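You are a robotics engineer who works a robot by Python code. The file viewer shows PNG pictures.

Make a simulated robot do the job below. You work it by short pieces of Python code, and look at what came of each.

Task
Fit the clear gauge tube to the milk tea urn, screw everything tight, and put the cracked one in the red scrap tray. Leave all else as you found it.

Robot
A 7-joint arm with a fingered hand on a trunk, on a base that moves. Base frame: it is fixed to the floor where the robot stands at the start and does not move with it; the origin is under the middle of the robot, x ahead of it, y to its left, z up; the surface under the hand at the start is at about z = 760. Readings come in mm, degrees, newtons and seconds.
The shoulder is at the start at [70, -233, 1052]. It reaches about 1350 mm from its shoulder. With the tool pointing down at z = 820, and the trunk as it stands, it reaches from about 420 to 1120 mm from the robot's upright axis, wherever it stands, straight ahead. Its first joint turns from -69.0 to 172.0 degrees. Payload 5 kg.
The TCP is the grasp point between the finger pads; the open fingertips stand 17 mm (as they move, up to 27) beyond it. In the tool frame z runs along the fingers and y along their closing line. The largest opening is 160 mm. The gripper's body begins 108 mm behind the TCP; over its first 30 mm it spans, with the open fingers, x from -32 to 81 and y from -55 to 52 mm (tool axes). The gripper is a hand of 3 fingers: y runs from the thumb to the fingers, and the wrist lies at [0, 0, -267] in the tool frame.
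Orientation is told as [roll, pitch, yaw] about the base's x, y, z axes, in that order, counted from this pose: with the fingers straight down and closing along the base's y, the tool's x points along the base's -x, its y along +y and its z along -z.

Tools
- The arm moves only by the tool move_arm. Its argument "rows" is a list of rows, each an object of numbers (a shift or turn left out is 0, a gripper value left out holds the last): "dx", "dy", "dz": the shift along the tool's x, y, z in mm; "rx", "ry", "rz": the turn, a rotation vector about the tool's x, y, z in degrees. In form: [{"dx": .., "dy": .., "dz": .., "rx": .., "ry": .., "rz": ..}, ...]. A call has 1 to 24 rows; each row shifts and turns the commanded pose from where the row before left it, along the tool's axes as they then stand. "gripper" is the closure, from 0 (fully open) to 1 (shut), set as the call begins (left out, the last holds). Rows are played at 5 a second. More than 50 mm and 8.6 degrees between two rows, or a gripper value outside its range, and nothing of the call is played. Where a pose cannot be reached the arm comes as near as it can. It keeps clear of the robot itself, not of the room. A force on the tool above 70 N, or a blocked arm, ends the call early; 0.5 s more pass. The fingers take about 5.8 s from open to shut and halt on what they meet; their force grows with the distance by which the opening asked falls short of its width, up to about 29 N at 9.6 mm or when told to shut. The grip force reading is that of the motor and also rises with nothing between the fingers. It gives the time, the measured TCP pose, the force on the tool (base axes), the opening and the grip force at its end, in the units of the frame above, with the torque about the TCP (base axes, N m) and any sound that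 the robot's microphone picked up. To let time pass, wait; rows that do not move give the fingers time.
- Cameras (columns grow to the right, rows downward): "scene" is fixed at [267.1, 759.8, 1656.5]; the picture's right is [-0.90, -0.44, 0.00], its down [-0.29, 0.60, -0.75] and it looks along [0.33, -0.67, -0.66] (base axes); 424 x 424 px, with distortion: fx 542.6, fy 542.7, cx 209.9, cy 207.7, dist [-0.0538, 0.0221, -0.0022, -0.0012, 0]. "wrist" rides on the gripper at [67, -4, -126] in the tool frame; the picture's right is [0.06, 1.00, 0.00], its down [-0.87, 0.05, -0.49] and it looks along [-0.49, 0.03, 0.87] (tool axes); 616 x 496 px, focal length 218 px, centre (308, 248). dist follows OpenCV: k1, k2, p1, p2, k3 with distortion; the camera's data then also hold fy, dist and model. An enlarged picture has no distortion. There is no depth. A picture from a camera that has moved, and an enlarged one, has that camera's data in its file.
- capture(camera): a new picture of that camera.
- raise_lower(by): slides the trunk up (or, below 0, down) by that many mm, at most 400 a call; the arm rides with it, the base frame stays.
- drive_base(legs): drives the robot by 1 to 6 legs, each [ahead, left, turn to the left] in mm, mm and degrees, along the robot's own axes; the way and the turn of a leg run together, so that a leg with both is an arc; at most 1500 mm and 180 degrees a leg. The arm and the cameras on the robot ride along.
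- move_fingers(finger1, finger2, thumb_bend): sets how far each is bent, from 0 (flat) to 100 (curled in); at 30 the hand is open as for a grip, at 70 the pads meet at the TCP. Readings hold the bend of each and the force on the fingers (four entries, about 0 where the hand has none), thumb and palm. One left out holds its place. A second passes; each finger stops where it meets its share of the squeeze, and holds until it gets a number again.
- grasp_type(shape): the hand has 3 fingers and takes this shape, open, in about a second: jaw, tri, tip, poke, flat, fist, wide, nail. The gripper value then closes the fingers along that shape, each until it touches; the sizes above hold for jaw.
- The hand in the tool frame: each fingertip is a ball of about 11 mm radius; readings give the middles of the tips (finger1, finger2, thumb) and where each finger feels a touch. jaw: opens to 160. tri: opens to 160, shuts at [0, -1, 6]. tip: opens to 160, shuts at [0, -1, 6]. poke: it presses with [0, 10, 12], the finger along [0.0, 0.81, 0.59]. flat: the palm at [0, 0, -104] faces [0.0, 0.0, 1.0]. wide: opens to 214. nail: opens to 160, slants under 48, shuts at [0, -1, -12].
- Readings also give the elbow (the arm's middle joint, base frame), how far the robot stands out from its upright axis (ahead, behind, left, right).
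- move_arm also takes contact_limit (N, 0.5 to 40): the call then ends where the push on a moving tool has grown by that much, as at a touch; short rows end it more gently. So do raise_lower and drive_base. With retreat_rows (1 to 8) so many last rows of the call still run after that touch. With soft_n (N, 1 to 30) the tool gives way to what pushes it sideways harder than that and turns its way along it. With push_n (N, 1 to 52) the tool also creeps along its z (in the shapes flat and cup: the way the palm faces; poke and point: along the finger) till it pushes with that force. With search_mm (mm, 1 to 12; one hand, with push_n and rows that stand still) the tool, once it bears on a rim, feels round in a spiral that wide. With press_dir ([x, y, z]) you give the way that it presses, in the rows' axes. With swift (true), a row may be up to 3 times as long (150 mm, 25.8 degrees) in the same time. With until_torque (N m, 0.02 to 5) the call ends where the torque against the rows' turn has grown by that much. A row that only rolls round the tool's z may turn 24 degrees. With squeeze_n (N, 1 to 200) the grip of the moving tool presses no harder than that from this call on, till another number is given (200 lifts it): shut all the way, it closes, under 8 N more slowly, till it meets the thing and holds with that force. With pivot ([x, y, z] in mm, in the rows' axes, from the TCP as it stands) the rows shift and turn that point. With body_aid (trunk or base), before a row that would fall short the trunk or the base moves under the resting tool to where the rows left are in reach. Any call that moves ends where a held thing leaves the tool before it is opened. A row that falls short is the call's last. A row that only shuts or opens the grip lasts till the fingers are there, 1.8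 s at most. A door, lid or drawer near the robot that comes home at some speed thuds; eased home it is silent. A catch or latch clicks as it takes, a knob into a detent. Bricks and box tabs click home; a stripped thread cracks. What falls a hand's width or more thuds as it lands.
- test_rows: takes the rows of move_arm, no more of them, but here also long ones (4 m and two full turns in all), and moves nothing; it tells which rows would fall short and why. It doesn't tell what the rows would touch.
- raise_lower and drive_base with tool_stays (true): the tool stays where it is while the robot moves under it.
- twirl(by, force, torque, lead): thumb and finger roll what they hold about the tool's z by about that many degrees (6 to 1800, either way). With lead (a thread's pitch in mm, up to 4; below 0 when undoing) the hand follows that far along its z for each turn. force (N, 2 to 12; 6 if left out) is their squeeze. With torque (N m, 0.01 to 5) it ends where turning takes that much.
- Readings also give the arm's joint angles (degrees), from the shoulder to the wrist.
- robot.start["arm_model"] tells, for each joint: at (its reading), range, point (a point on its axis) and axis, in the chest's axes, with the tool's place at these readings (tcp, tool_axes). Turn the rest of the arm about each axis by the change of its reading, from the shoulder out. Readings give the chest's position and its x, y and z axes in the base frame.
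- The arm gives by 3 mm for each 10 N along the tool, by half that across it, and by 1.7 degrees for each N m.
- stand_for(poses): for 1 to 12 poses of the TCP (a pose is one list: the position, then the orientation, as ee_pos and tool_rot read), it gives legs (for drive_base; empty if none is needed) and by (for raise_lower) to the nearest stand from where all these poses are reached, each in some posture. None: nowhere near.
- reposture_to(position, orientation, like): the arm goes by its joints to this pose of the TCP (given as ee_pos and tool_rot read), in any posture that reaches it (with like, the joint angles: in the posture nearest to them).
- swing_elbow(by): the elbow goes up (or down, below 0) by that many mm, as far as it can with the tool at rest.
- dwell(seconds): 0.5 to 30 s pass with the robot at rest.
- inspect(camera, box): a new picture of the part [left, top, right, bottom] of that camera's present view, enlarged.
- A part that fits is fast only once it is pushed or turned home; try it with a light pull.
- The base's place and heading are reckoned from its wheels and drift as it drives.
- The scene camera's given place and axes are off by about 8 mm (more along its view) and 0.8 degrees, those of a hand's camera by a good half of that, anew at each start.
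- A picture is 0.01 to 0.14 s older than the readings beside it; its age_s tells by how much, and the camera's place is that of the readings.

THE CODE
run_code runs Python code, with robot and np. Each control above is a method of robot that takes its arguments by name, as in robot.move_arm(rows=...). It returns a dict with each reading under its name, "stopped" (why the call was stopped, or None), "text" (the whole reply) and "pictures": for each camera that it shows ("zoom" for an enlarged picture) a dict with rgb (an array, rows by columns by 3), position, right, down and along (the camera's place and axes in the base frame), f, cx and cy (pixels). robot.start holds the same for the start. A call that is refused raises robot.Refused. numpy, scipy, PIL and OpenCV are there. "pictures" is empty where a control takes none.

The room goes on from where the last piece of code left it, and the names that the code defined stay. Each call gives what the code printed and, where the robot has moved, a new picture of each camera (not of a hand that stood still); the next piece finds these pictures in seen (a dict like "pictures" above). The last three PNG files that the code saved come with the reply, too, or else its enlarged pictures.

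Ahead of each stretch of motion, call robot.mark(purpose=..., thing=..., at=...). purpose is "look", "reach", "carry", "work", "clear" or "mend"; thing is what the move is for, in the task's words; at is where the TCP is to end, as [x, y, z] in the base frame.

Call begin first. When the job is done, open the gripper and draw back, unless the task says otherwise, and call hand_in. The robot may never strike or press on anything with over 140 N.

Request:
begin()

```text
The code runs in /workdir/runs/start0.
clock: 0.0
ee_pos: [694.5, -11.1, 991.2]
tool_rot: [0.0, 0.1, 0.0]
wrist_force: [-1.0, -0.1, 0.3]
moment: [0.0, 0.0, -0.01]
gripper_width: 160.1
grip_force: 0.1
shape: jaw
bend: [30.0, 30.0, 30.0]
finger forces: [0.0, 0.0, 0.0, 0.0, 0.0, 0.1]
fingertips: [[15.9, 89.6, 7.0], [-14.2, 90.6, 7.2], [-0.4, -91.9, 5.1]]
joint angles: [125.9, 21.4, -102.6, 103.3, -83.7, 32.4, 80.0]
elbow: [510.9, -403.0, 1361.0]
trunk travel left (down, up): [-442.0, 498.0]
robot x, y, heading: [-1.7, 1.3, 0.1]
stands out: [752.0, 280.0, 280.0, 488.0]
chest position: [4.5, -2.8, 1051.9]
chest axes: [[1.0, 0.0, -0.0044], [0.0, 1.0, 0.0026], [0.0044, -0.0026, 1.0]]
at 0 s; pictures: scene, wrist
```

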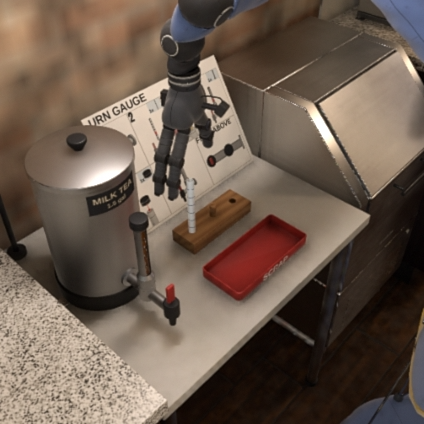

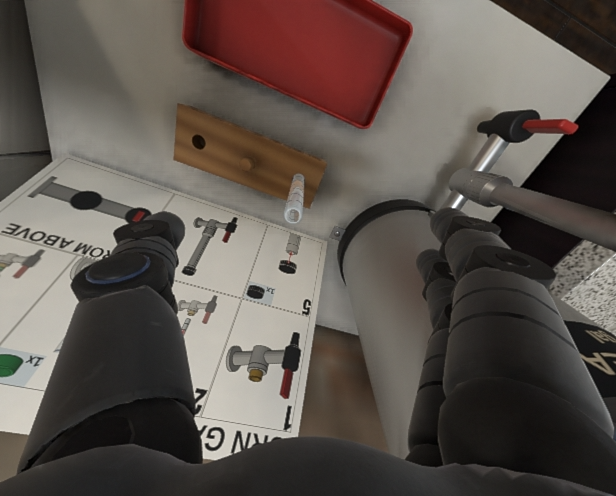

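```python
from PIL import Image
import json
print({k:(v if k not in('pictures',) else None) for k,v in robot.start.items()})
def save(p,name,scale=1):
    im=Image.fromarray(p['rgb'].astype(np.uint8))
    if scale!=1: im=im.resize((int(im.width*scale),int(im.height*scale)),Image.LANCZOS)
    im.save(name)
def insp(cam,box,name=None):
    r=robot.inspect(camera=cam,box=box); p=r['pictures']['zoom']
    if name: save(p,name)
    return p
z1=insp('scene',[80,50,260,230],'a.png')
z2=insp('scene',[100,200,220,340],'b.png')
z3=insp('scene',[160,160,310,310],'c.png')
print(z1['rgb'].shape,{k:v for k,v in z1.items() if k!='rgb'})
```

```text
{'stopped': None, 'text': 'clock: 0.0\nee_pos: [694.5, -11.1, 991.2]\ntool_rot: [0.0, 0.1, 0.0]\nwrist_force: [-1.0, -0.1, 0.3]\nmoment: [0.0, 0.0, -0.01]\ngripper_width: 160.1\ngrip_force: 0.1\nshape: jaw\nbend: [30.0, 30.0, 30.0]\nfinger forces: [0.0, 0.0, 0.0, 0.0, 0.0, 0.1]\nfingertips: [[15.9, 89.6, 7.0], [-14.2, 90.6, 7.2], [-0.4, -91.9, 5.1]]\njoint angles: [125.9, 21.4, -102.6, 103.3, -83.7, 32.4, 80.0]\nelbow: [510.9, -403.0, 1361.0]\ntrunk travel left (down, up): [-442.0, 498.0]\nrobot x, y, heading: [-1.7, 1.3, 0.1]\nstands out: [752.0, 280.0, 280.0, 488.0]\nchest position: [4.5, -2.8, 1051.9]\nchest axes: [[1.0, 0.0, -0.0044], [0.0, 1.0, 0.0026], [0.0044, -0.0026, 1.0]]', 'clock': 0.0, 'ee_pos': [694.5, -11.1, 991.2], 'tool_rot': [0.0, 0.1, 0.0], 'wrist_force': [-1.0, -0.1, 0.3], 'moment': [0.0, 0.0, -0.01], 'gripper_width': 160.1, 'grip_force': 0.1, 'shape': 'jaw', 'bend': [30.0, 30.0, 30.0], 'finger forces': [0.0, 0.0, 0.0, 0.0, 0.0, 0.1], 'fingertips': [[15.9, 89.6, 7.0], [-14.2, 90.6, 7.2], [-0.4, -91.9, 5.1]], 'joint angles': [125.9, 21.4, -102.6, 103.3, -83.7, 32.4, 80.0], 'elbow': [510.9, -403.0, 1361.0], 'trunk travel left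 (down, up)': [-442.0, 498.0], 'robot x, y, heading': [-1.7, 1.3, 0.1], 'stands out': [752.0, 280.0, 280.0, 488.0], 'chest position': [4.5, -2.8, 1051.9], 'chest axes': [[1.0, 0.0, -0.0044], [0.0, 1.0, 0.0026], [0.0044, -0.0026, 1.0]], 'pictures': None, 'arm_model': {'at': [125.89, 21.42, -102.55, 103.3, -83.72, 32.38, 79.97], 'range': [[-66.0, 170.0], [-23.0, 147.0], [-147.0, 147.0], [2.0, 144.0], [-84.0, 84.0], [-115.0, 115.0], [-172.0, 172.0]], 'point': [[65.3, -142.6, 1.2], [65.3, -230.5, 1.4], [192.0, -291.8, 94.1], [503.2, -400.6, 311.6], [632.7, 4.6, 291.7], [683.0, -4.6, 212.6], [683.5, -4.8, 157.6]], 'axis': [[0.0, -1.0, 0.0026], [0.5899, -0.0021, -0.8075], [0.7517, -0.3638, 0.5501], [-0.5117, 0.2045, 0.8345], [0.8273, -0.1449, 0.5428], [0.1745, 0.9847, -0.0031], [0.0079, -0.0046, -1.0]], 'slides': [False, False, False, False, False, False, False], 'tcp': [685.1, -5.8, -54.1], 'tool_axes': [[-1.0, 0.0003, -0.0079], [0.0003, 1.0, -0.0046], [0.0079, -0.0046, -1.0]]}}
(424, 424, 3) {'position': array([ 267.1,  759.8, 1656.5]), 'right': array([-0.8983, -0.4395,  0.    ]), 'down': array([-0.2921,  0.5971, -0.7471]), 'along': array([ 0.3283, -0.6711, -0.6648]), 'f': 1271.8, 'cx': 305.8, 'cy': 371.2, 'age_s': 0.092}
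at 0 s; pictures: a.png, b.png, c.png
```

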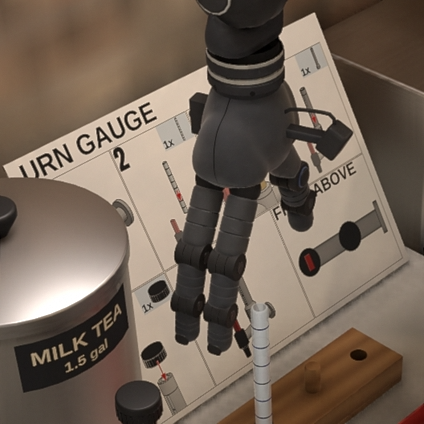

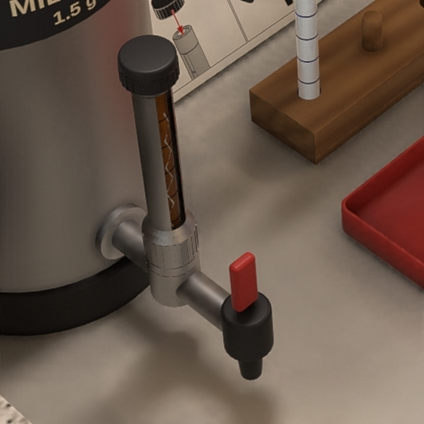

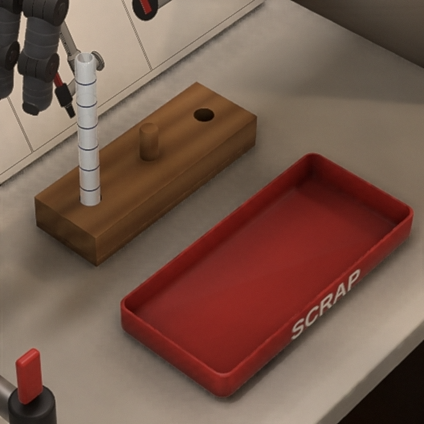

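```python
def insp_rot(cam,box,name,rot=180):
    p=insp(cam,box); Image.fromarray(p['rgb'].astype(np.uint8)).rotate(rot,expand=True).resize((p['rgb'].shape[1]*3//2,p['rgb'].shape[0]*3//2),Image.LANCZOS).save(name); return p
w1=insp_rot('wrist',[160,190,340,335],'a.png')
w2=insp_rot('wrist',[160,290,340,440],'b.png')
w3=insp_rot('wrist',[0,150,190,410],'c.png')
print(w1['rgb'].shape,{k:v for k,v in w1.items() if k!='rgb'})
```

```text
(496, 616, 3) {'position': array([ 627.4,  -14.8, 1117.5]), 'right': array([-6.180e-02,  9.981e-01,  9.000e-04]), 'down': array([0.8696, 0.0534, 0.4909]), 'along': array([ 0.4899,  0.0311, -0.8712]), 'f': 744.5, 'cx': 506.4, 'cy': 198.4, 'age_s': 0.088}
at 0 s; pictures: a.png, b.png, c.png
```

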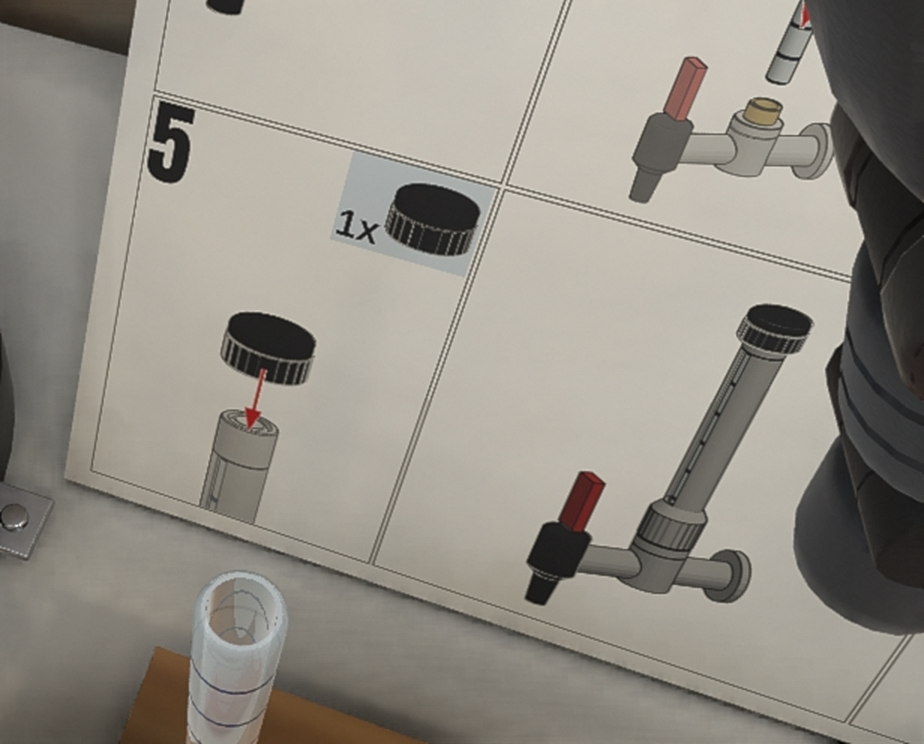

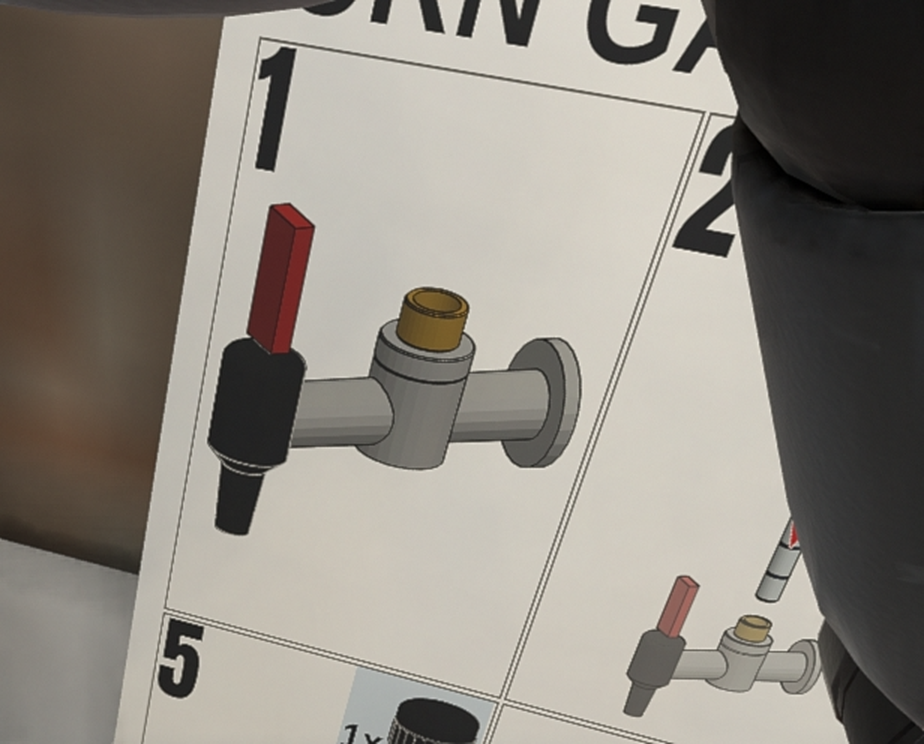

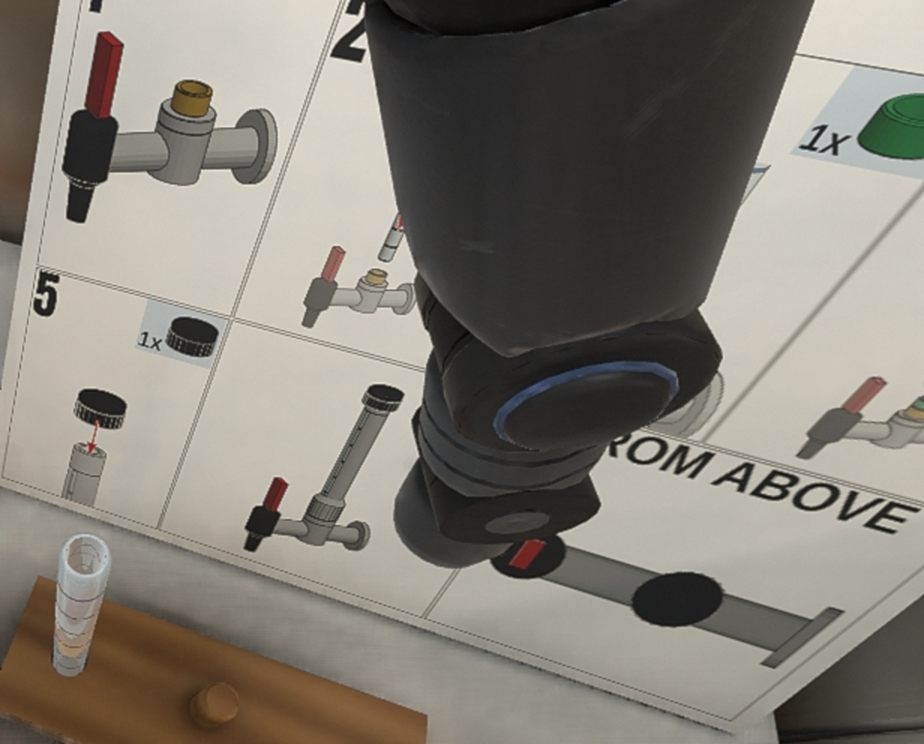

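```python
s1=insp('scene',[110,205,185,280]); save(s1,'a.png',2)
s2=insp('scene',[115,255,190,330]); save(s2,'b.png',2)
w4=insp('wrist',[420,90,616,260]); save(w4,'c.png',1.5)
```

```text
at 0 s; pictures: a.png, b.png, c.png
```

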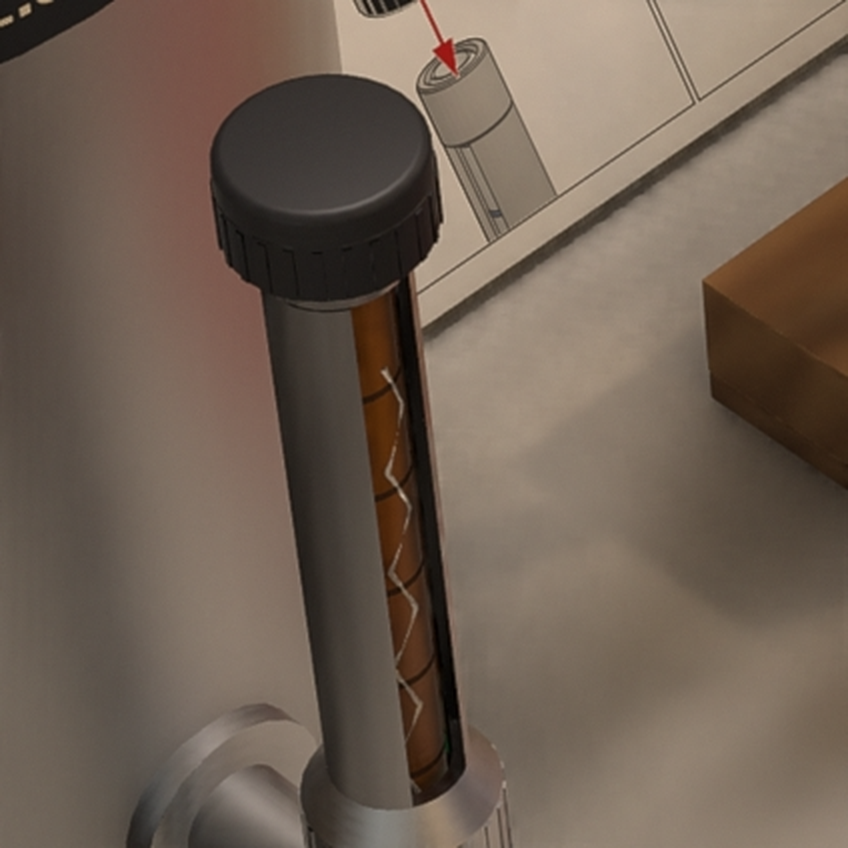

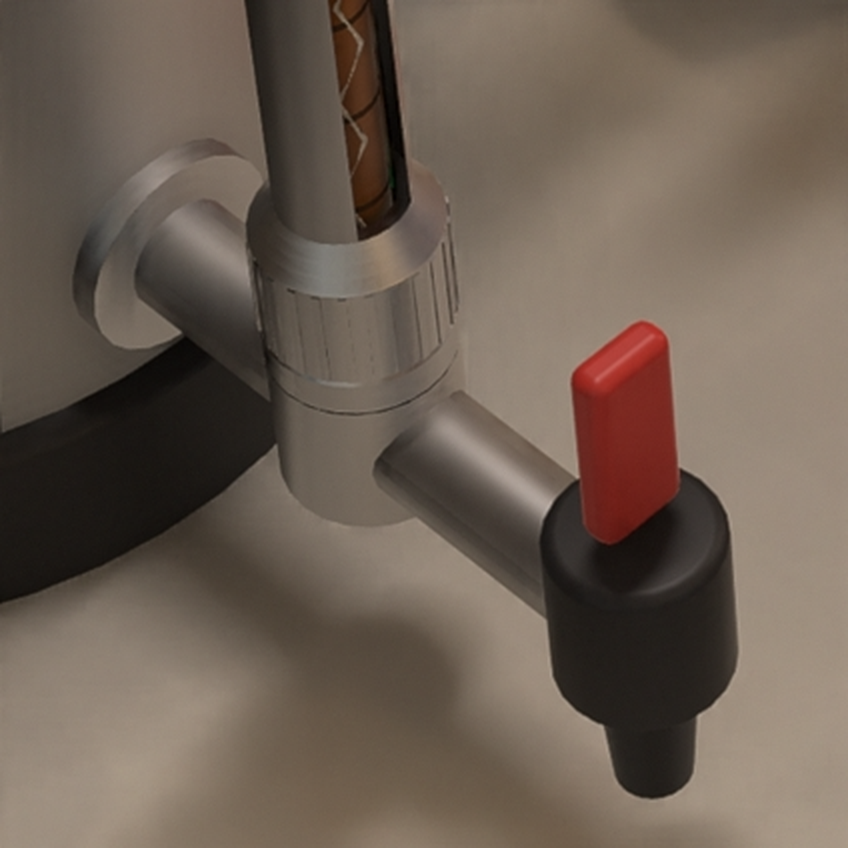

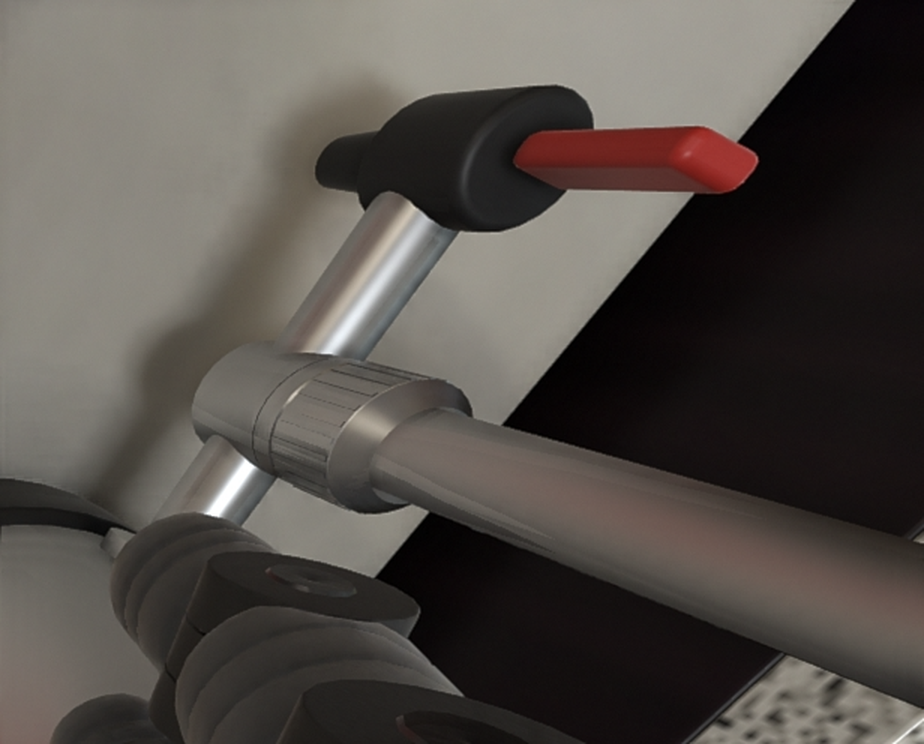

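```python
s3=insp('scene',[168,170,256,258]); save(s3,'a.png',2)
s4=insp('scene',[175,55,265,145]); save(s4,'b.png',2)
w5=insp('wrist',[160,90,340,235]); save(w5,'c.png',1.5)
```

```text
at 0 s; pictures: a.png, b.png, c.png
```

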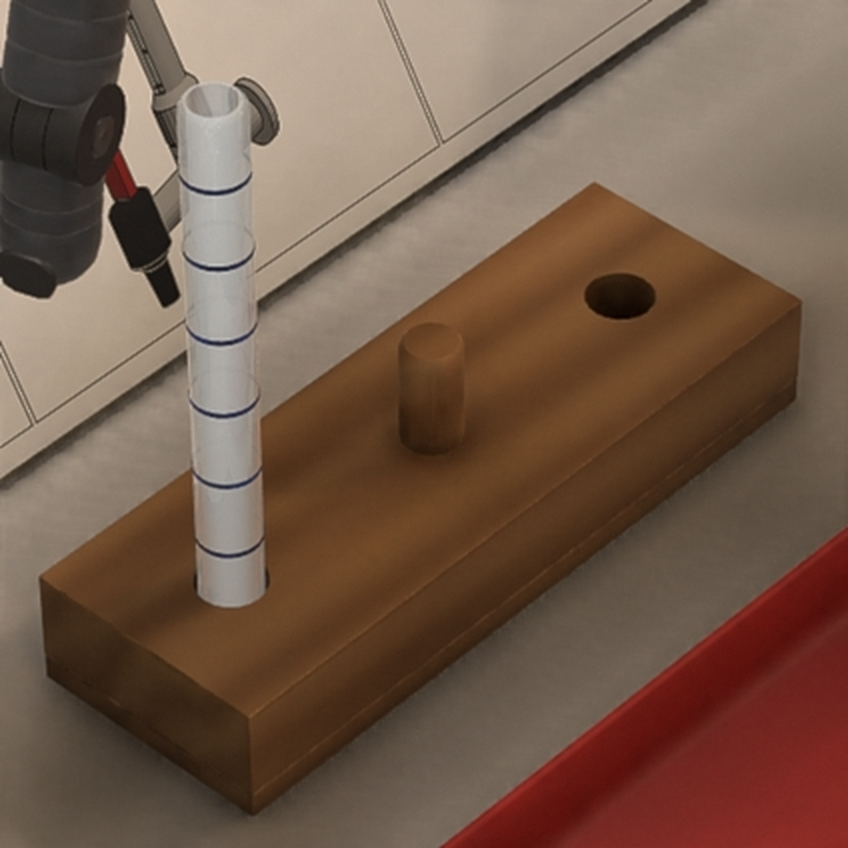

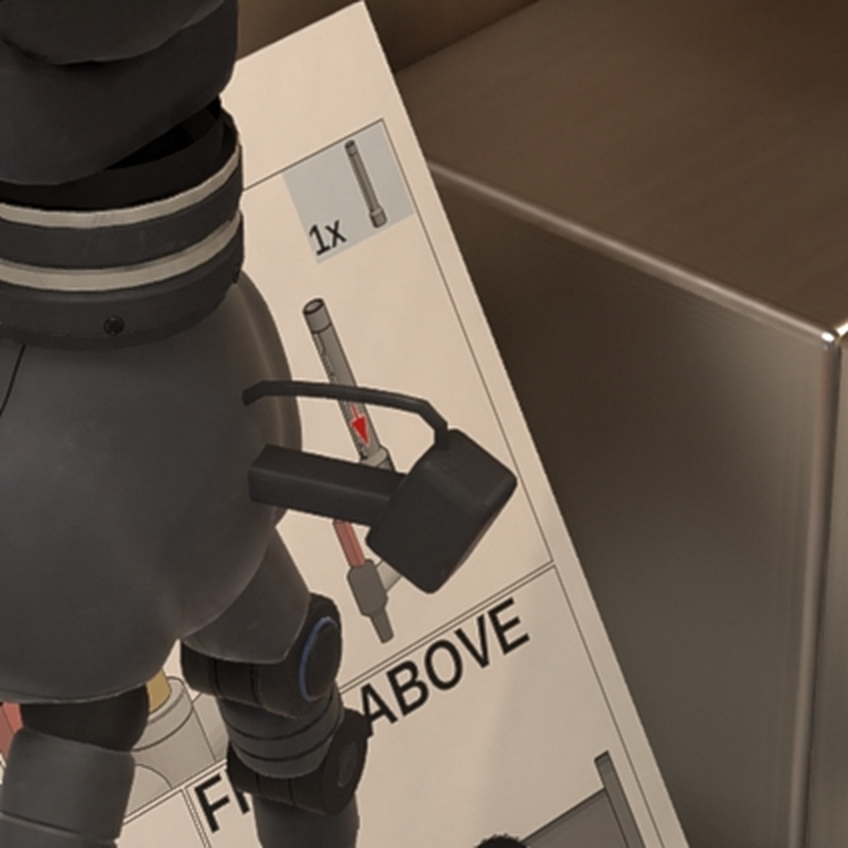

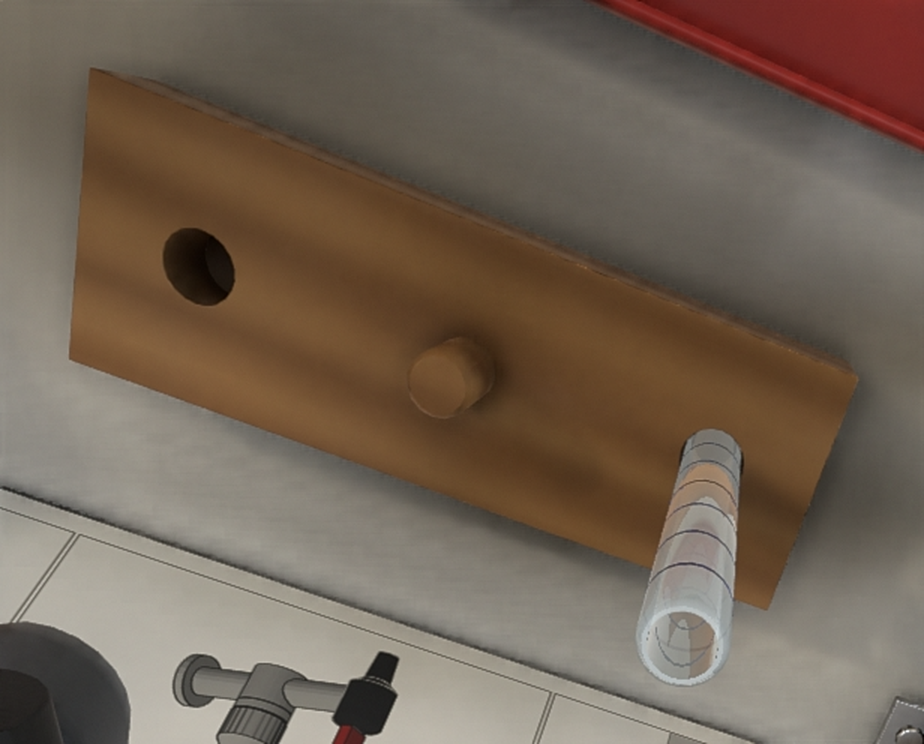

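```python
from scipy.spatial.transform import Rotation as Rot
def ray(p,u,v,s=1):
    u=(u+0.5)/s-0.5; v=(v+0.5)/s-0.5
    d=np.array(p['along'])+np.array(p['right'])*(u-p['cx'])/p['f']+np.array(p['down'])*(v-p['cy'])/p['f']
    return np.array(p['position'],float),d/np.linalg.norm(d)
def tri(*rs):
    A=np.zeros((3,3));b=np.zeros(3)
    for o,d in rs:
        M=np.eye(3)-np.outer(d,d);A+=M;b+=M@o
    x=np.linalg.solve(A,b)
    return x,[float(np.linalg.norm(np.cross(x-o,d))) for o,d in rs]
def onz(r,z):
    o,d=r; return o+d*(z-o[2])/d[2]
def proj(p,X,s=1):
    d=np.array(X,float)-p['position']; w=d@p['along']
    u=p['cx']+p['f']*(d@p['right'])/w; v=p['cy']+p['f']*(d@p['down'])/w
    return np.stack([(u+0.5)*s-0.5,(v+0.5)*s-0.5],-1)
np.set_printoptions(precision=1,suppress=True)
pairs={'tubetop':((s3,214,101,2),(w5,684,646,1.5)),
'hole':((s3,620,296,2),(w5,199,266,1.5)),
'pegtop':((s3,432,341,2),(w5,441,383,1.5)),
'c1':((s3,595,182,2),(w5,70,358,1.5)),
'c2':((s3,802,301,2),(w5,91,68,1.5)),
'c3':((s3,249,714,2),(w5,857,377,1.5)),
'c4':((s3,40,578,2),(w5,768,610,1.5)),
'tubehole':((s3,232,582,2),(w5,713,461,1.5)),
'handle':((s2,620,355,2),(w4,722,160,1.5)),
'taptop':((s2,636,525,2),(w4,528,160,1.5)),
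'nutcone':((s2,350,232,2),(w4,398,445,1.5)),
}
for k,(a,b) in pairs.items():
    print(k,*tri(ray(*a),ray(*b)))
for z in (940,950,960,970,980,990,1000): print(z,onz(ray(s1,322,150,2),z))
```

```text
tubetop [696.4 -23.2 939.6] [0.033421623024236735, 0.033421623024144136]
hole [ 655.9 -159.9  792.1] [0.30516827248908074, 0.30516827248918643]
pegtop [675.7 -90.8 824. ] [0.0008811890203271176, 0.0008811890202841543]
c1 [ 681.2 -200.1  790.3] [0.26352137210802323, 0.2635213721082712]
c2 [ 613.7 -177.7  792.8] [0.33146697776506356, 0.3314669777650009]
c3 [671.7  14.7 794.4] [0.2817010164724189, 0.28170101647254664]
c4 [738.9  -5.3 792.7] [1.1424099907020793, 1.1424099907020282]
tubehole [696.5 -23.7 793. ] [0.5820078996339357, 0.5820078996337993]
handle [613.7 217.6 896.1] [0.23408133408757473, 0.23408133408745457]
taptop [613.7 216.8 851.8] [0.40320944442074375, 0.40320944442059997]
nutcone [678.2 198.7 874.6] [0.6351690802682293, 0.6351690802683272]
940 [732.4 125.4 940. ]
950 [725.9 134.3 950. ]
960 [719.4 143.2 960. ]
970 [712.9 152.  970. ]
980 [706.4 160.9 980. ]
990 [699.9 169.7 990. ]
1000 [ 693.4  178.6 1000. ]
at 0 s; pictures: none, as the robot has not moved
```

```python
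import cv2
s5=insp('scene',[0,110,220,330]); save(s5,'a.png',2)
s6=insp('scene',[180,150,380,350]); save(s6,'b.png',2)
G=np.array([678.2,198.7])
def axis_z(p,u,v,s,c,r=0):
    # height at which pixel ray meets the front of a vertical cylinder (r>0) or passes the axis
    o,d=ray(p,u,v,s); q=o[:2]-c; a=d[:2]@d[:2]; b=q@d[:2]
    t=-b/a
    if r>0:
        disc=b*b-a*(q@q-r*r); t=(-b-np.sqrt(max(disc,0)))/a
    return o+t*d
print('cap top',axis_z(s1,322,148,2,G))
print('cap bottom front',axis_z(s1,332,301,2,G,17.5))
print('cone top front',axis_z(s2,348,243,2,G,11.7))
print('nut top front',axis_z(s2,355,296,2,G,17.8))
print('nut bot front',axis_z(s2,362,384,2,G,17.8))
print('line',axis_z(s2,365,413,2,G,16.5))
print('body bot',axis_z(s2,372,525,2,G,16.5))
print(robot.start['pictures'].keys())
```

```text
cap top [ 678.5  198.9 1023.4]
cap bottom front [ 669.2  213.7 1007.8]
cone top front [671.3 208.2 884.6]
nut top front [667.6 213.  878.1]
nut bot front [668.1 213.4 855.5]
line [668.9 212.4 846.3]
body bot [669.9 212.9 816.2]
dict_keys(['scene', 'wrist'])
at 0 s; pictures: a.png, b.png
```

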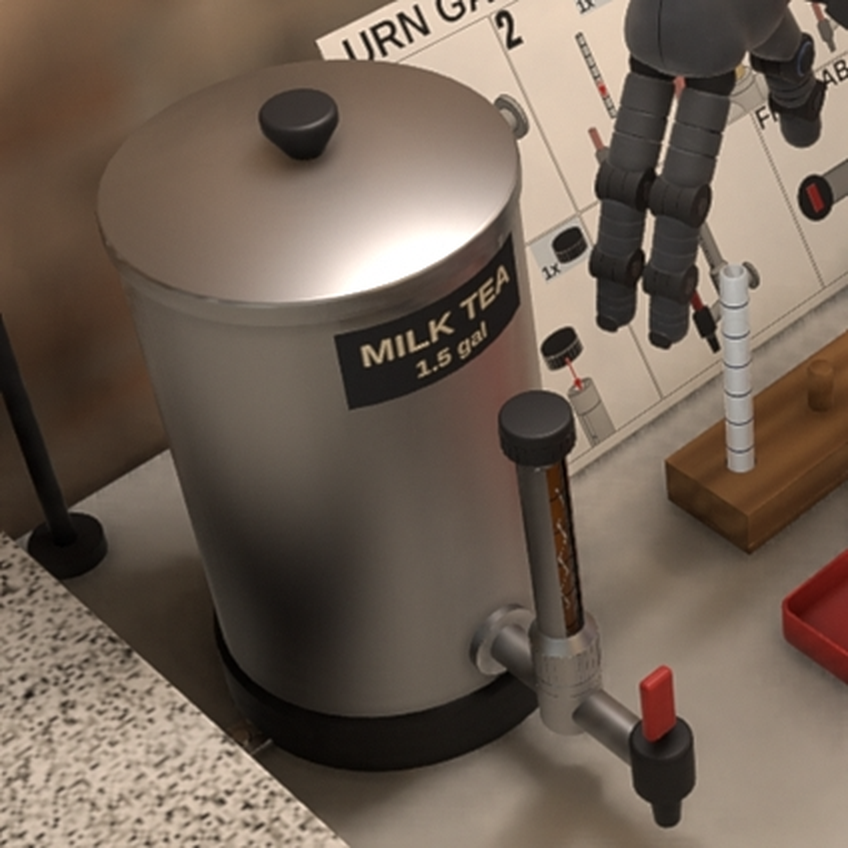

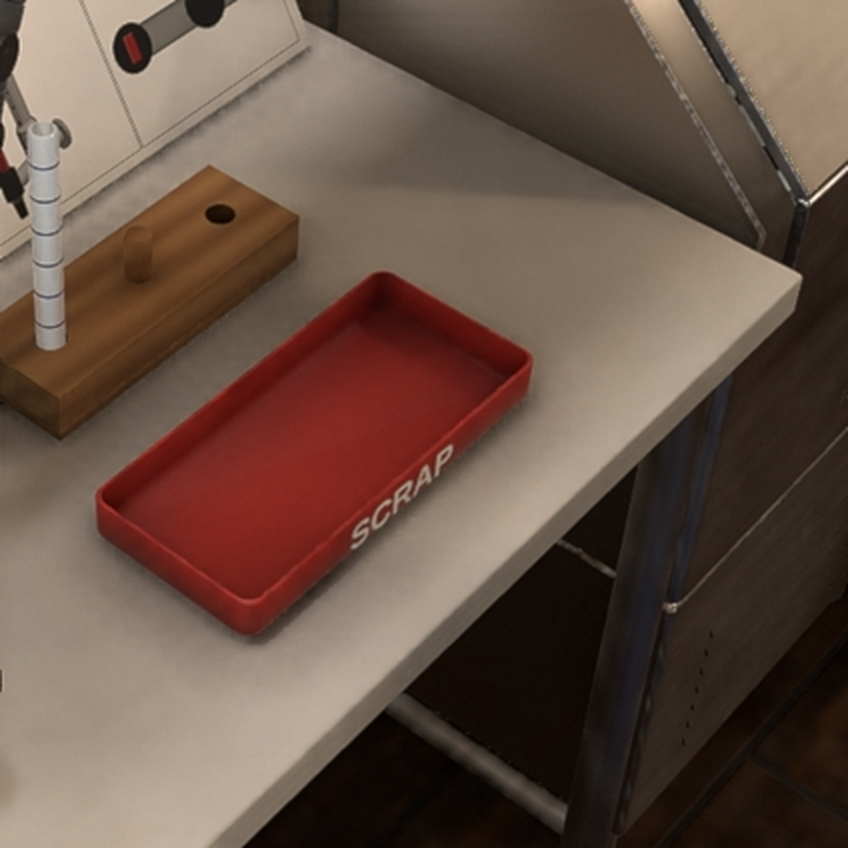

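```python
from scipy.optimize import least_squares
ud=np.array([678.2-613.7,198.7-217.2]);ud/=np.linalg.norm(ud);print(ud*1000,np.degrees(np.arctan2(ud[1],ud[0])))
# urn axis lies on the spigot line; knob top
o,d=ray(s5,299,113,2)
A=np.array([[d[0],-ud[0]],[d[1],-ud[1]]]);t,l=np.linalg.solve(A,G-o[:2]);print('knob',o+t*d,l)
U=(o+t*d)[:2]
lid=[(99,205),(130,265),(200,296),(290,303),(400,281),(480,232),(519,160),(490,100),(380,60),(250,70),(150,125)]
def res(x):
    return [np.linalg.norm(onz(ray(s5,u,v,2),x[0])[:2]-U)-x[1] for u,v in lid]
r=least_squares(res,[1080,100]);print(r.x,r.fun)
w0=robot.start['pictures']['wrist']
for a,b in [((97,494),(367,129)),((252,606),(414,24)),((384,267),(182,45))]:
    print(tri(ray(s6,*a,2),ray(w0,*b)))
print(onz(ray(s6,537,355,2),787))
print('rack base',tri(ray(s3,253,815,2),(np.array([671.7,14.7,794]),np.array([0,0,1.]))))
print('card corner',tri(ray(z1,410,259),ray(w0,66,156)))
print('card top left',tri(ray(z1,3,166),ray(w0,297,440)))
for uv in [(800,275),(205,848),(310,25)]: print('table',onz(ray(s6,*uv,2),762))
print('card bl',onz(ray(w0,329,240),762))
```

```text
[ 961.2 -275.7] -16.004040485881603
knob [ 820.   158.  1119.2] 147.50901673474044
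[1086.    95.9] [-0.4  0.4 -0.1 -0.3  0.4 -0.3  0.5  1.2  0.7  1.4 -3.6]
(array([625.7,  63.4, 788.9]), [1.117060170891543, 1.117060170891743])
(array([523.9,  95.5, 789.6]), [0.22999486853232087, 0.2299948685322845])
(array([ 556.3, -163.1,  787.8]), [0.41558141719503633, 0.41558141719504277])
[ 455.6 -134.3  787. ]
rack base (array([671.5,  14.6, 760.5]), [0.26723157810952275, 0.2672315781095769])
card corner (array([ 692.5, -391.9,  748.3]), [0.37771276520887376, 0.3777127652088872])
card top left (array([ 953.5,  -11.4, 1012.6]), [8.819380326959424, 8.819380326959207])
table [ 344.7 -290.8  762. ]
table [494.9 212.7 762. ]
table [ 695.3 -392.3  762. ]
card bl [808.1  35.4 762. ]
at 0 s; pictures: none, as the robot has not moved
```

```python
from scipy.interpolate import CubicSpline, PchipInterpolator
from scipy.spatial.transform import Slerp
R0=np.diag([-1.,1,-1])
def rpy2R(r): return Rot.from_euler('xyz',r,degrees=True).as_matrix()@R0
def R2rpy(R): return Rot.from_matrix(R@R0).as_euler('xyz',degrees=True)
last=robot.start
LOG=[]
def upd(r,show=True):
    global last
    last=r; LOG.append({k:v for k,v in r.items() if k!='pictures'})
    if show: brief(r)
    return r
def brief(r):
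    print('t',r['clock'],'pos',r['ee_pos'],'rot',r['tool_rot'],'F',r['wrist_force'],'M',r['moment'],'w',r['gripper_width'],'gf',r['grip_force'],'stop',r['stopped'])
    print('   tips',r['fingertips'],'ff',r['finger forces'],'q',r['joint angles'])
    known={'stopped','text','clock','ee_pos','tool_rot','wrist_force','moment','gripper_width','grip_force','shape','bend','finger forces','fingertips','joint angles','elbow','trunk travel left (down, up)','robot x, y, heading','stands out','chest position','chest axes','pictures'}
    ex={k:v for k,v in r.items() if k not in known}
    if ex: print('   ',ex)
def cur(): return np.array(last['ee_pos'],float),rpy2R(last['tool_rot'])
def poses2rows(ps,p0=None,Rc=None):
    if p0 is None: p0,Rc=cur()
    rows=[]
    for p,R in ps:
        d=Rc.T@(np.array(p)-p0); rv=Rot.from_matrix(Rc.T@R).as_rotvec(degrees=True)
        rows.append(dict(zip(['dx','dy','dz','rx','ry','rz'],[round(float(x),4) for x in [*d,*rv]])))
        p0,Rc=np.array(p,float),R
    return rows
def path(wps,mm=35,deg=7,n=None,start=None):
    p0,Rc=cur() if start is None else start
    P=[p0]+[np.array(w[0],float) for w in wps]
    Rs=[Rc]+[(rpy2R(w[1]) if np.shape(w[1])==(3,) else w[1]) for w in wps]
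    s=[0]
    for i in range(1,len(P)):
        a=np.degrees(Rot.from_matrix(Rs[i-1].T@Rs[i]).magnitude())
        s.append(s[-1]+max(np.linalg.norm(P[i]-P[i-1])/mm,a/deg,1e-3))
    s=np.array(s); f=PchipInterpolator(s,np.array(P)); sl=Slerp(s,Rot.from_matrix(np.array(Rs)))
    if n is None: n=max(2,int(np.ceil(s[-1]))+2)
    w=np.ones(n)
    if n>=6: w[0]=w[-1]=0.35; w[1]=w[-2]=0.75
    elif n>=3: w[0]=w[-1]=0.6
    t=np.minimum(np.cumsum(w)/w.sum()*s[-1],s[-1])
    return [(f(x),sl(x).as_matrix()) for x in t]
def go(wps,mm=35,deg=7,n=None,**kw):
    rows=poses2rows(path(wps,mm,deg,n))
    for i in range(0,len(rows),24):
        r=upd(robot.move_arm(rows=rows[i:i+24],**kw))
        if r['stopped']: break
    return r
def test(wps):
    r=robot.test_rows(rows=poses2rows([(np.array(w[0],float),rpy2R(w[1]) if np.shape(w[1])==(3,) else w[1]) for w in wps])); print(r['text']); return r
def gr(w): return float(np.clip(1-w/160,0,1))
Y=-16
test([([665,40,1060],[0,0,-3]),([660,130,1085],[0,0,-10]),([678,197,1075],[0,0,Y]),([678,197,1020],[0,0,Y]),([678,197,1200],[0,0,Y]),([676,-91,1000],[0,0,Y]),([600,-230,775],[0,0,Y])])
for ps in ([[678,197,1020,0,0,Y],[678,197,1200,0,0,Y],[600,-230,775,0,0,Y]],[[678,197,875,0,-45,Y],[678,197,1040,0,-45,Y],[676,-91,800,0,-45,Y]]):
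    print(robot.stand_for(poses=ps))
```

```text
every row is in reach
fingertips at the last pose, as now bent (base frame): [[609.0, -138.0, 769.0], [638.0, -147.0, 769.0], [573.0, -317.0, 771.0]]
{'stopped': None, 'text': 'legs: []\nby: 0.0', 'legs': [], 'by': 0.0, 'pictures': {}}
{'stopped': None, 'text': 'legs: []\nby: 0.0', 'legs': [], 'by': 0.0, 'pictures': {}}
at 0 s; pictures: scene, wrist
```

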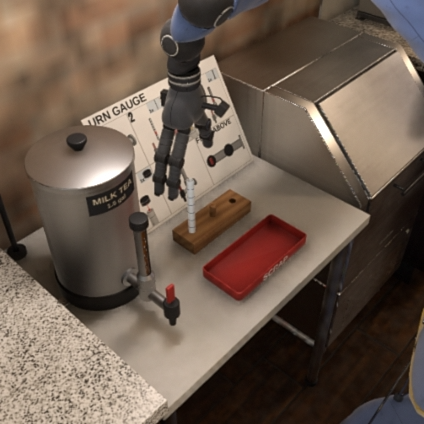

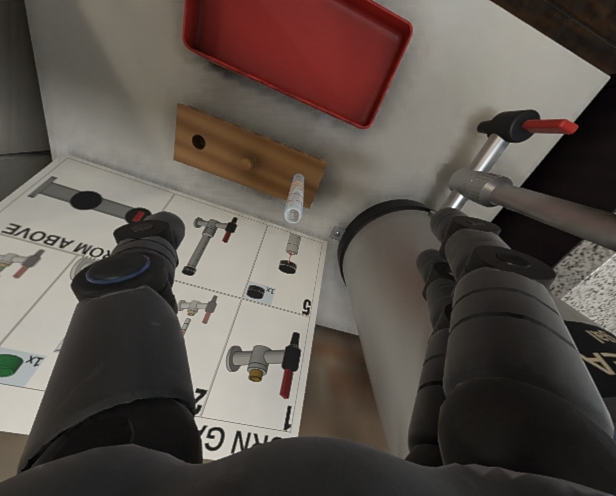

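```python
robot.mark(purpose='reach',thing='gauge cap',at=[678,197,1075])
upd(robot.grasp_type(shape='tip'))
go([([662,40,1062],[0,0,-3]),([660,130,1085],[0,0,-10]),([678,197,1075],[0,0,Y])],mm=22,gripper=gr(62))
print(last['text'])
c1=insp('scene',[130,50,260,180]); save(c1,'a.png',2)
c2=insp('scene',[70,110,200,240]); save(c2,'b.png',2)
```

```text
t 0.9 pos [694.5, -11.0, 990.8] rot [0.1, 0.1, 0.0] F [-0.5, -0.9, -0.7] M [0.0, -0.04, 0.03] w 160.1 gf 0.0 stop None
   tips [[15.9, 89.6, 7.0], [-14.2, 90.6, 7.2], [-0.4, -91.9, 5.1]] ff [0.1, 0.1, 0.1, 0.0, 0.0, 0.0] q [125.8, 21.4, -102.5, 103.3, -83.7, 32.4, 80.0]
t 4.7 pos [676.4, 199.9, 1074.7] rot [-0.3, -0.1, -15.9] F [0.1, -0.3, -0.7] M [0.03, -0.02, -0.01] w 62.4 gf 0.0 stop None
   tips [[14.4, 41.0, 5.6], [-14.3, 40.4, 6.2], [-1.2, -42.7, 5.6]] ff [0.0, 0.1, 0.0, 0.0, 0.0, 0.1] q [140.5, -1.6, -113.6, 87.4, -68.1, 51.4, 104.1]
    {"joints allow a turn about the tool's z of": [70.0, -310.0]}
clock: 4.7
ee_pos: [676.4, 199.9, 1074.7]
tool_rot: [-0.3, -0.1, -15.9]
wrist_force: [0.1, -0.3, -0.7]
moment: [0.03, -0.02, -0.01]
gripper_width: 62.4
grip_force: 0.0
shape: tip
bend: [55.0, 55.0, 54.0]
finger forces: [0.0, 0.1, 0.0, 0.0, 0.0, 0.1]
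fingertips: [[14.4, 41.0, 5.6], [-14.3, 40.4, 6.2], [-1.2, -42.7, 5.6]]
joint angles: [140.5, -1.6, -113.6, 87.4, -68.1, 51.4, 104.1]
elbow: [439.0, -183.2, 1473.5]
joints allow a turn about the tool's z of: [70.0, -310.0]
trunk travel left (down, up): [-442.0, 498.0]
robot x, y, heading: [-1.7, 1.3, 0.1]
stands out: [731.0, 280.0, 288.0, 310.0]
chest position: [5.1, -1.3, 1050.8]
chest axes: [[1.0, 0.0001, -0.004], [-0.0001, 1.0, 0.0009], [0.004, -0.0009, 1.0]]
at 5 s; pictures: scene, wrist, a.png, b.png
```

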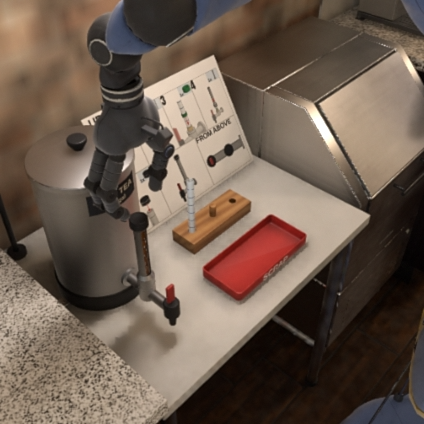

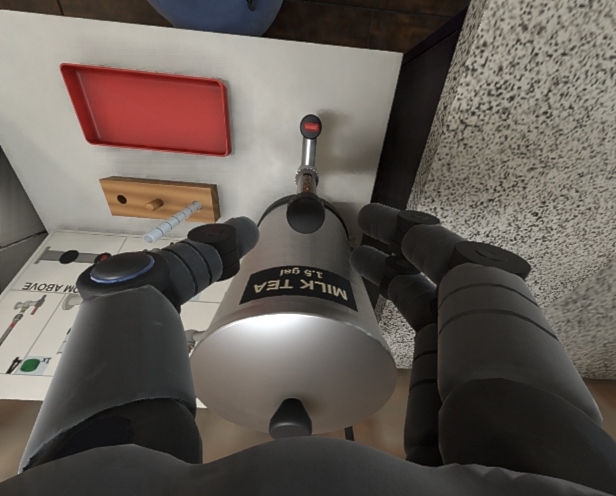

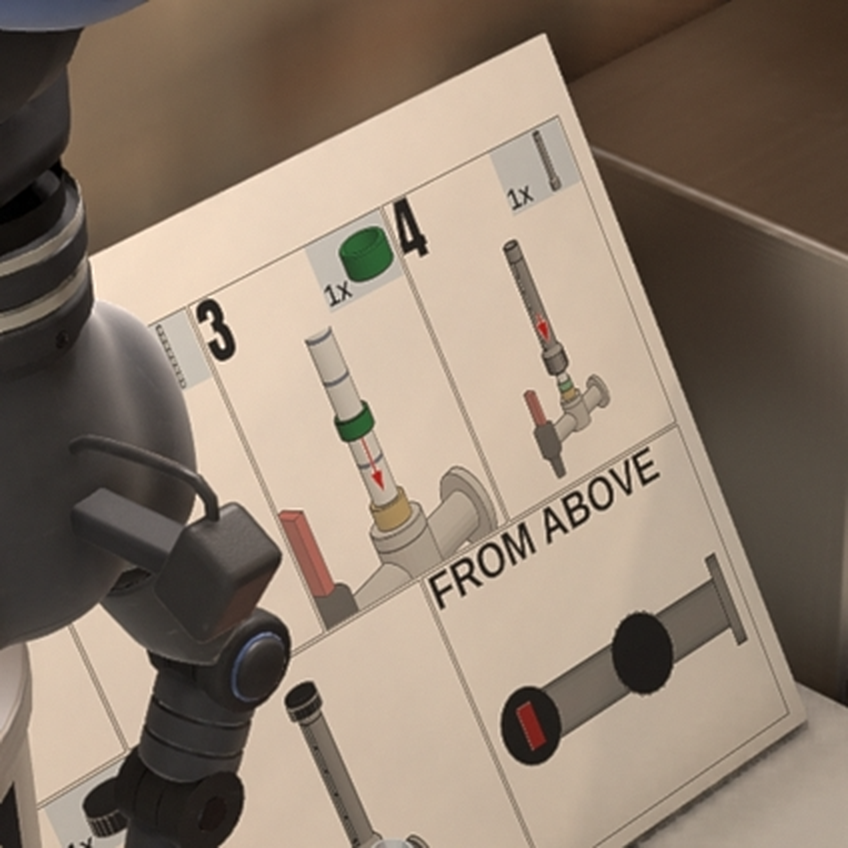

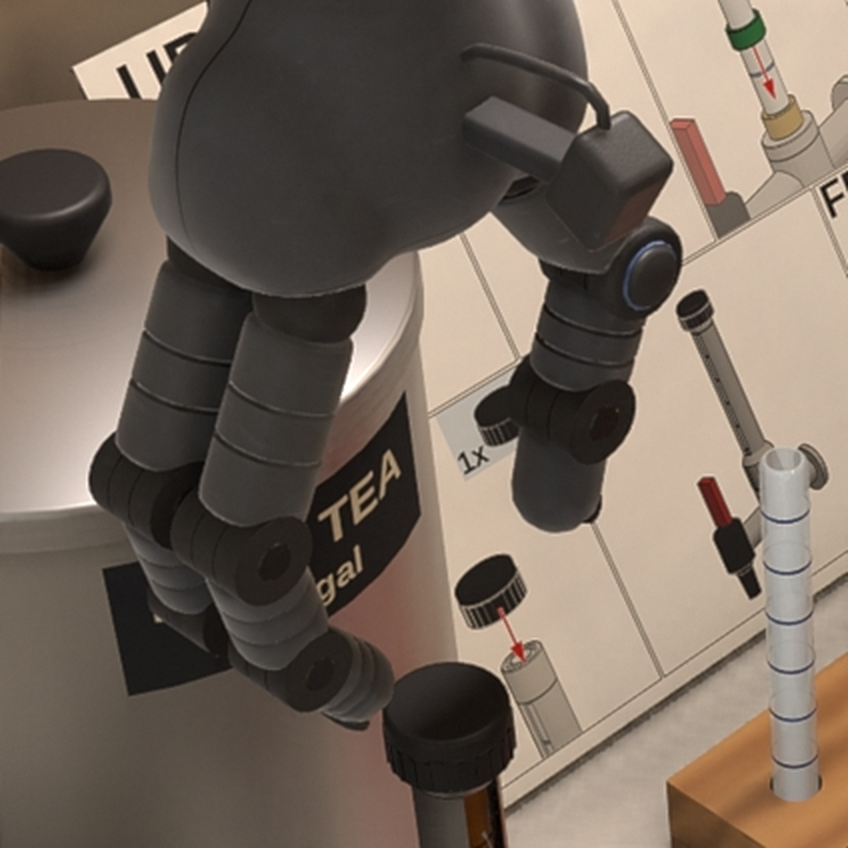

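```python
P0=(np.array(robot.start['ee_pos']),rpy2R(robot.start['tool_rot']))
P1=cur()
v1=insp('wrist',[225,100,400,241]); save(v1,'a.png',1.5)
v2=insp('wrist',[90,140,230,253]); save(v2,'b.png',1.5)
v3=insp('wrist',[200,150,420,327]); save(v3,'c.png',1.5)
print({k:np.array(v).tolist() for k,v in v1.items() if k!='rgb'})
```

```text
{'position': [612.4, 214.8, 1201.0], 'right': [0.2127, 0.9771, -0.0065], 'down': [0.8512, -0.1819, 0.4923], 'along': [0.4799, -0.1102, -0.8705], 'f': 765.6, 'cx': 292.2, 'cy': 520.6, 'age_s': 0.079}
at 5 s; pictures: a.png, b.png, c.png
```

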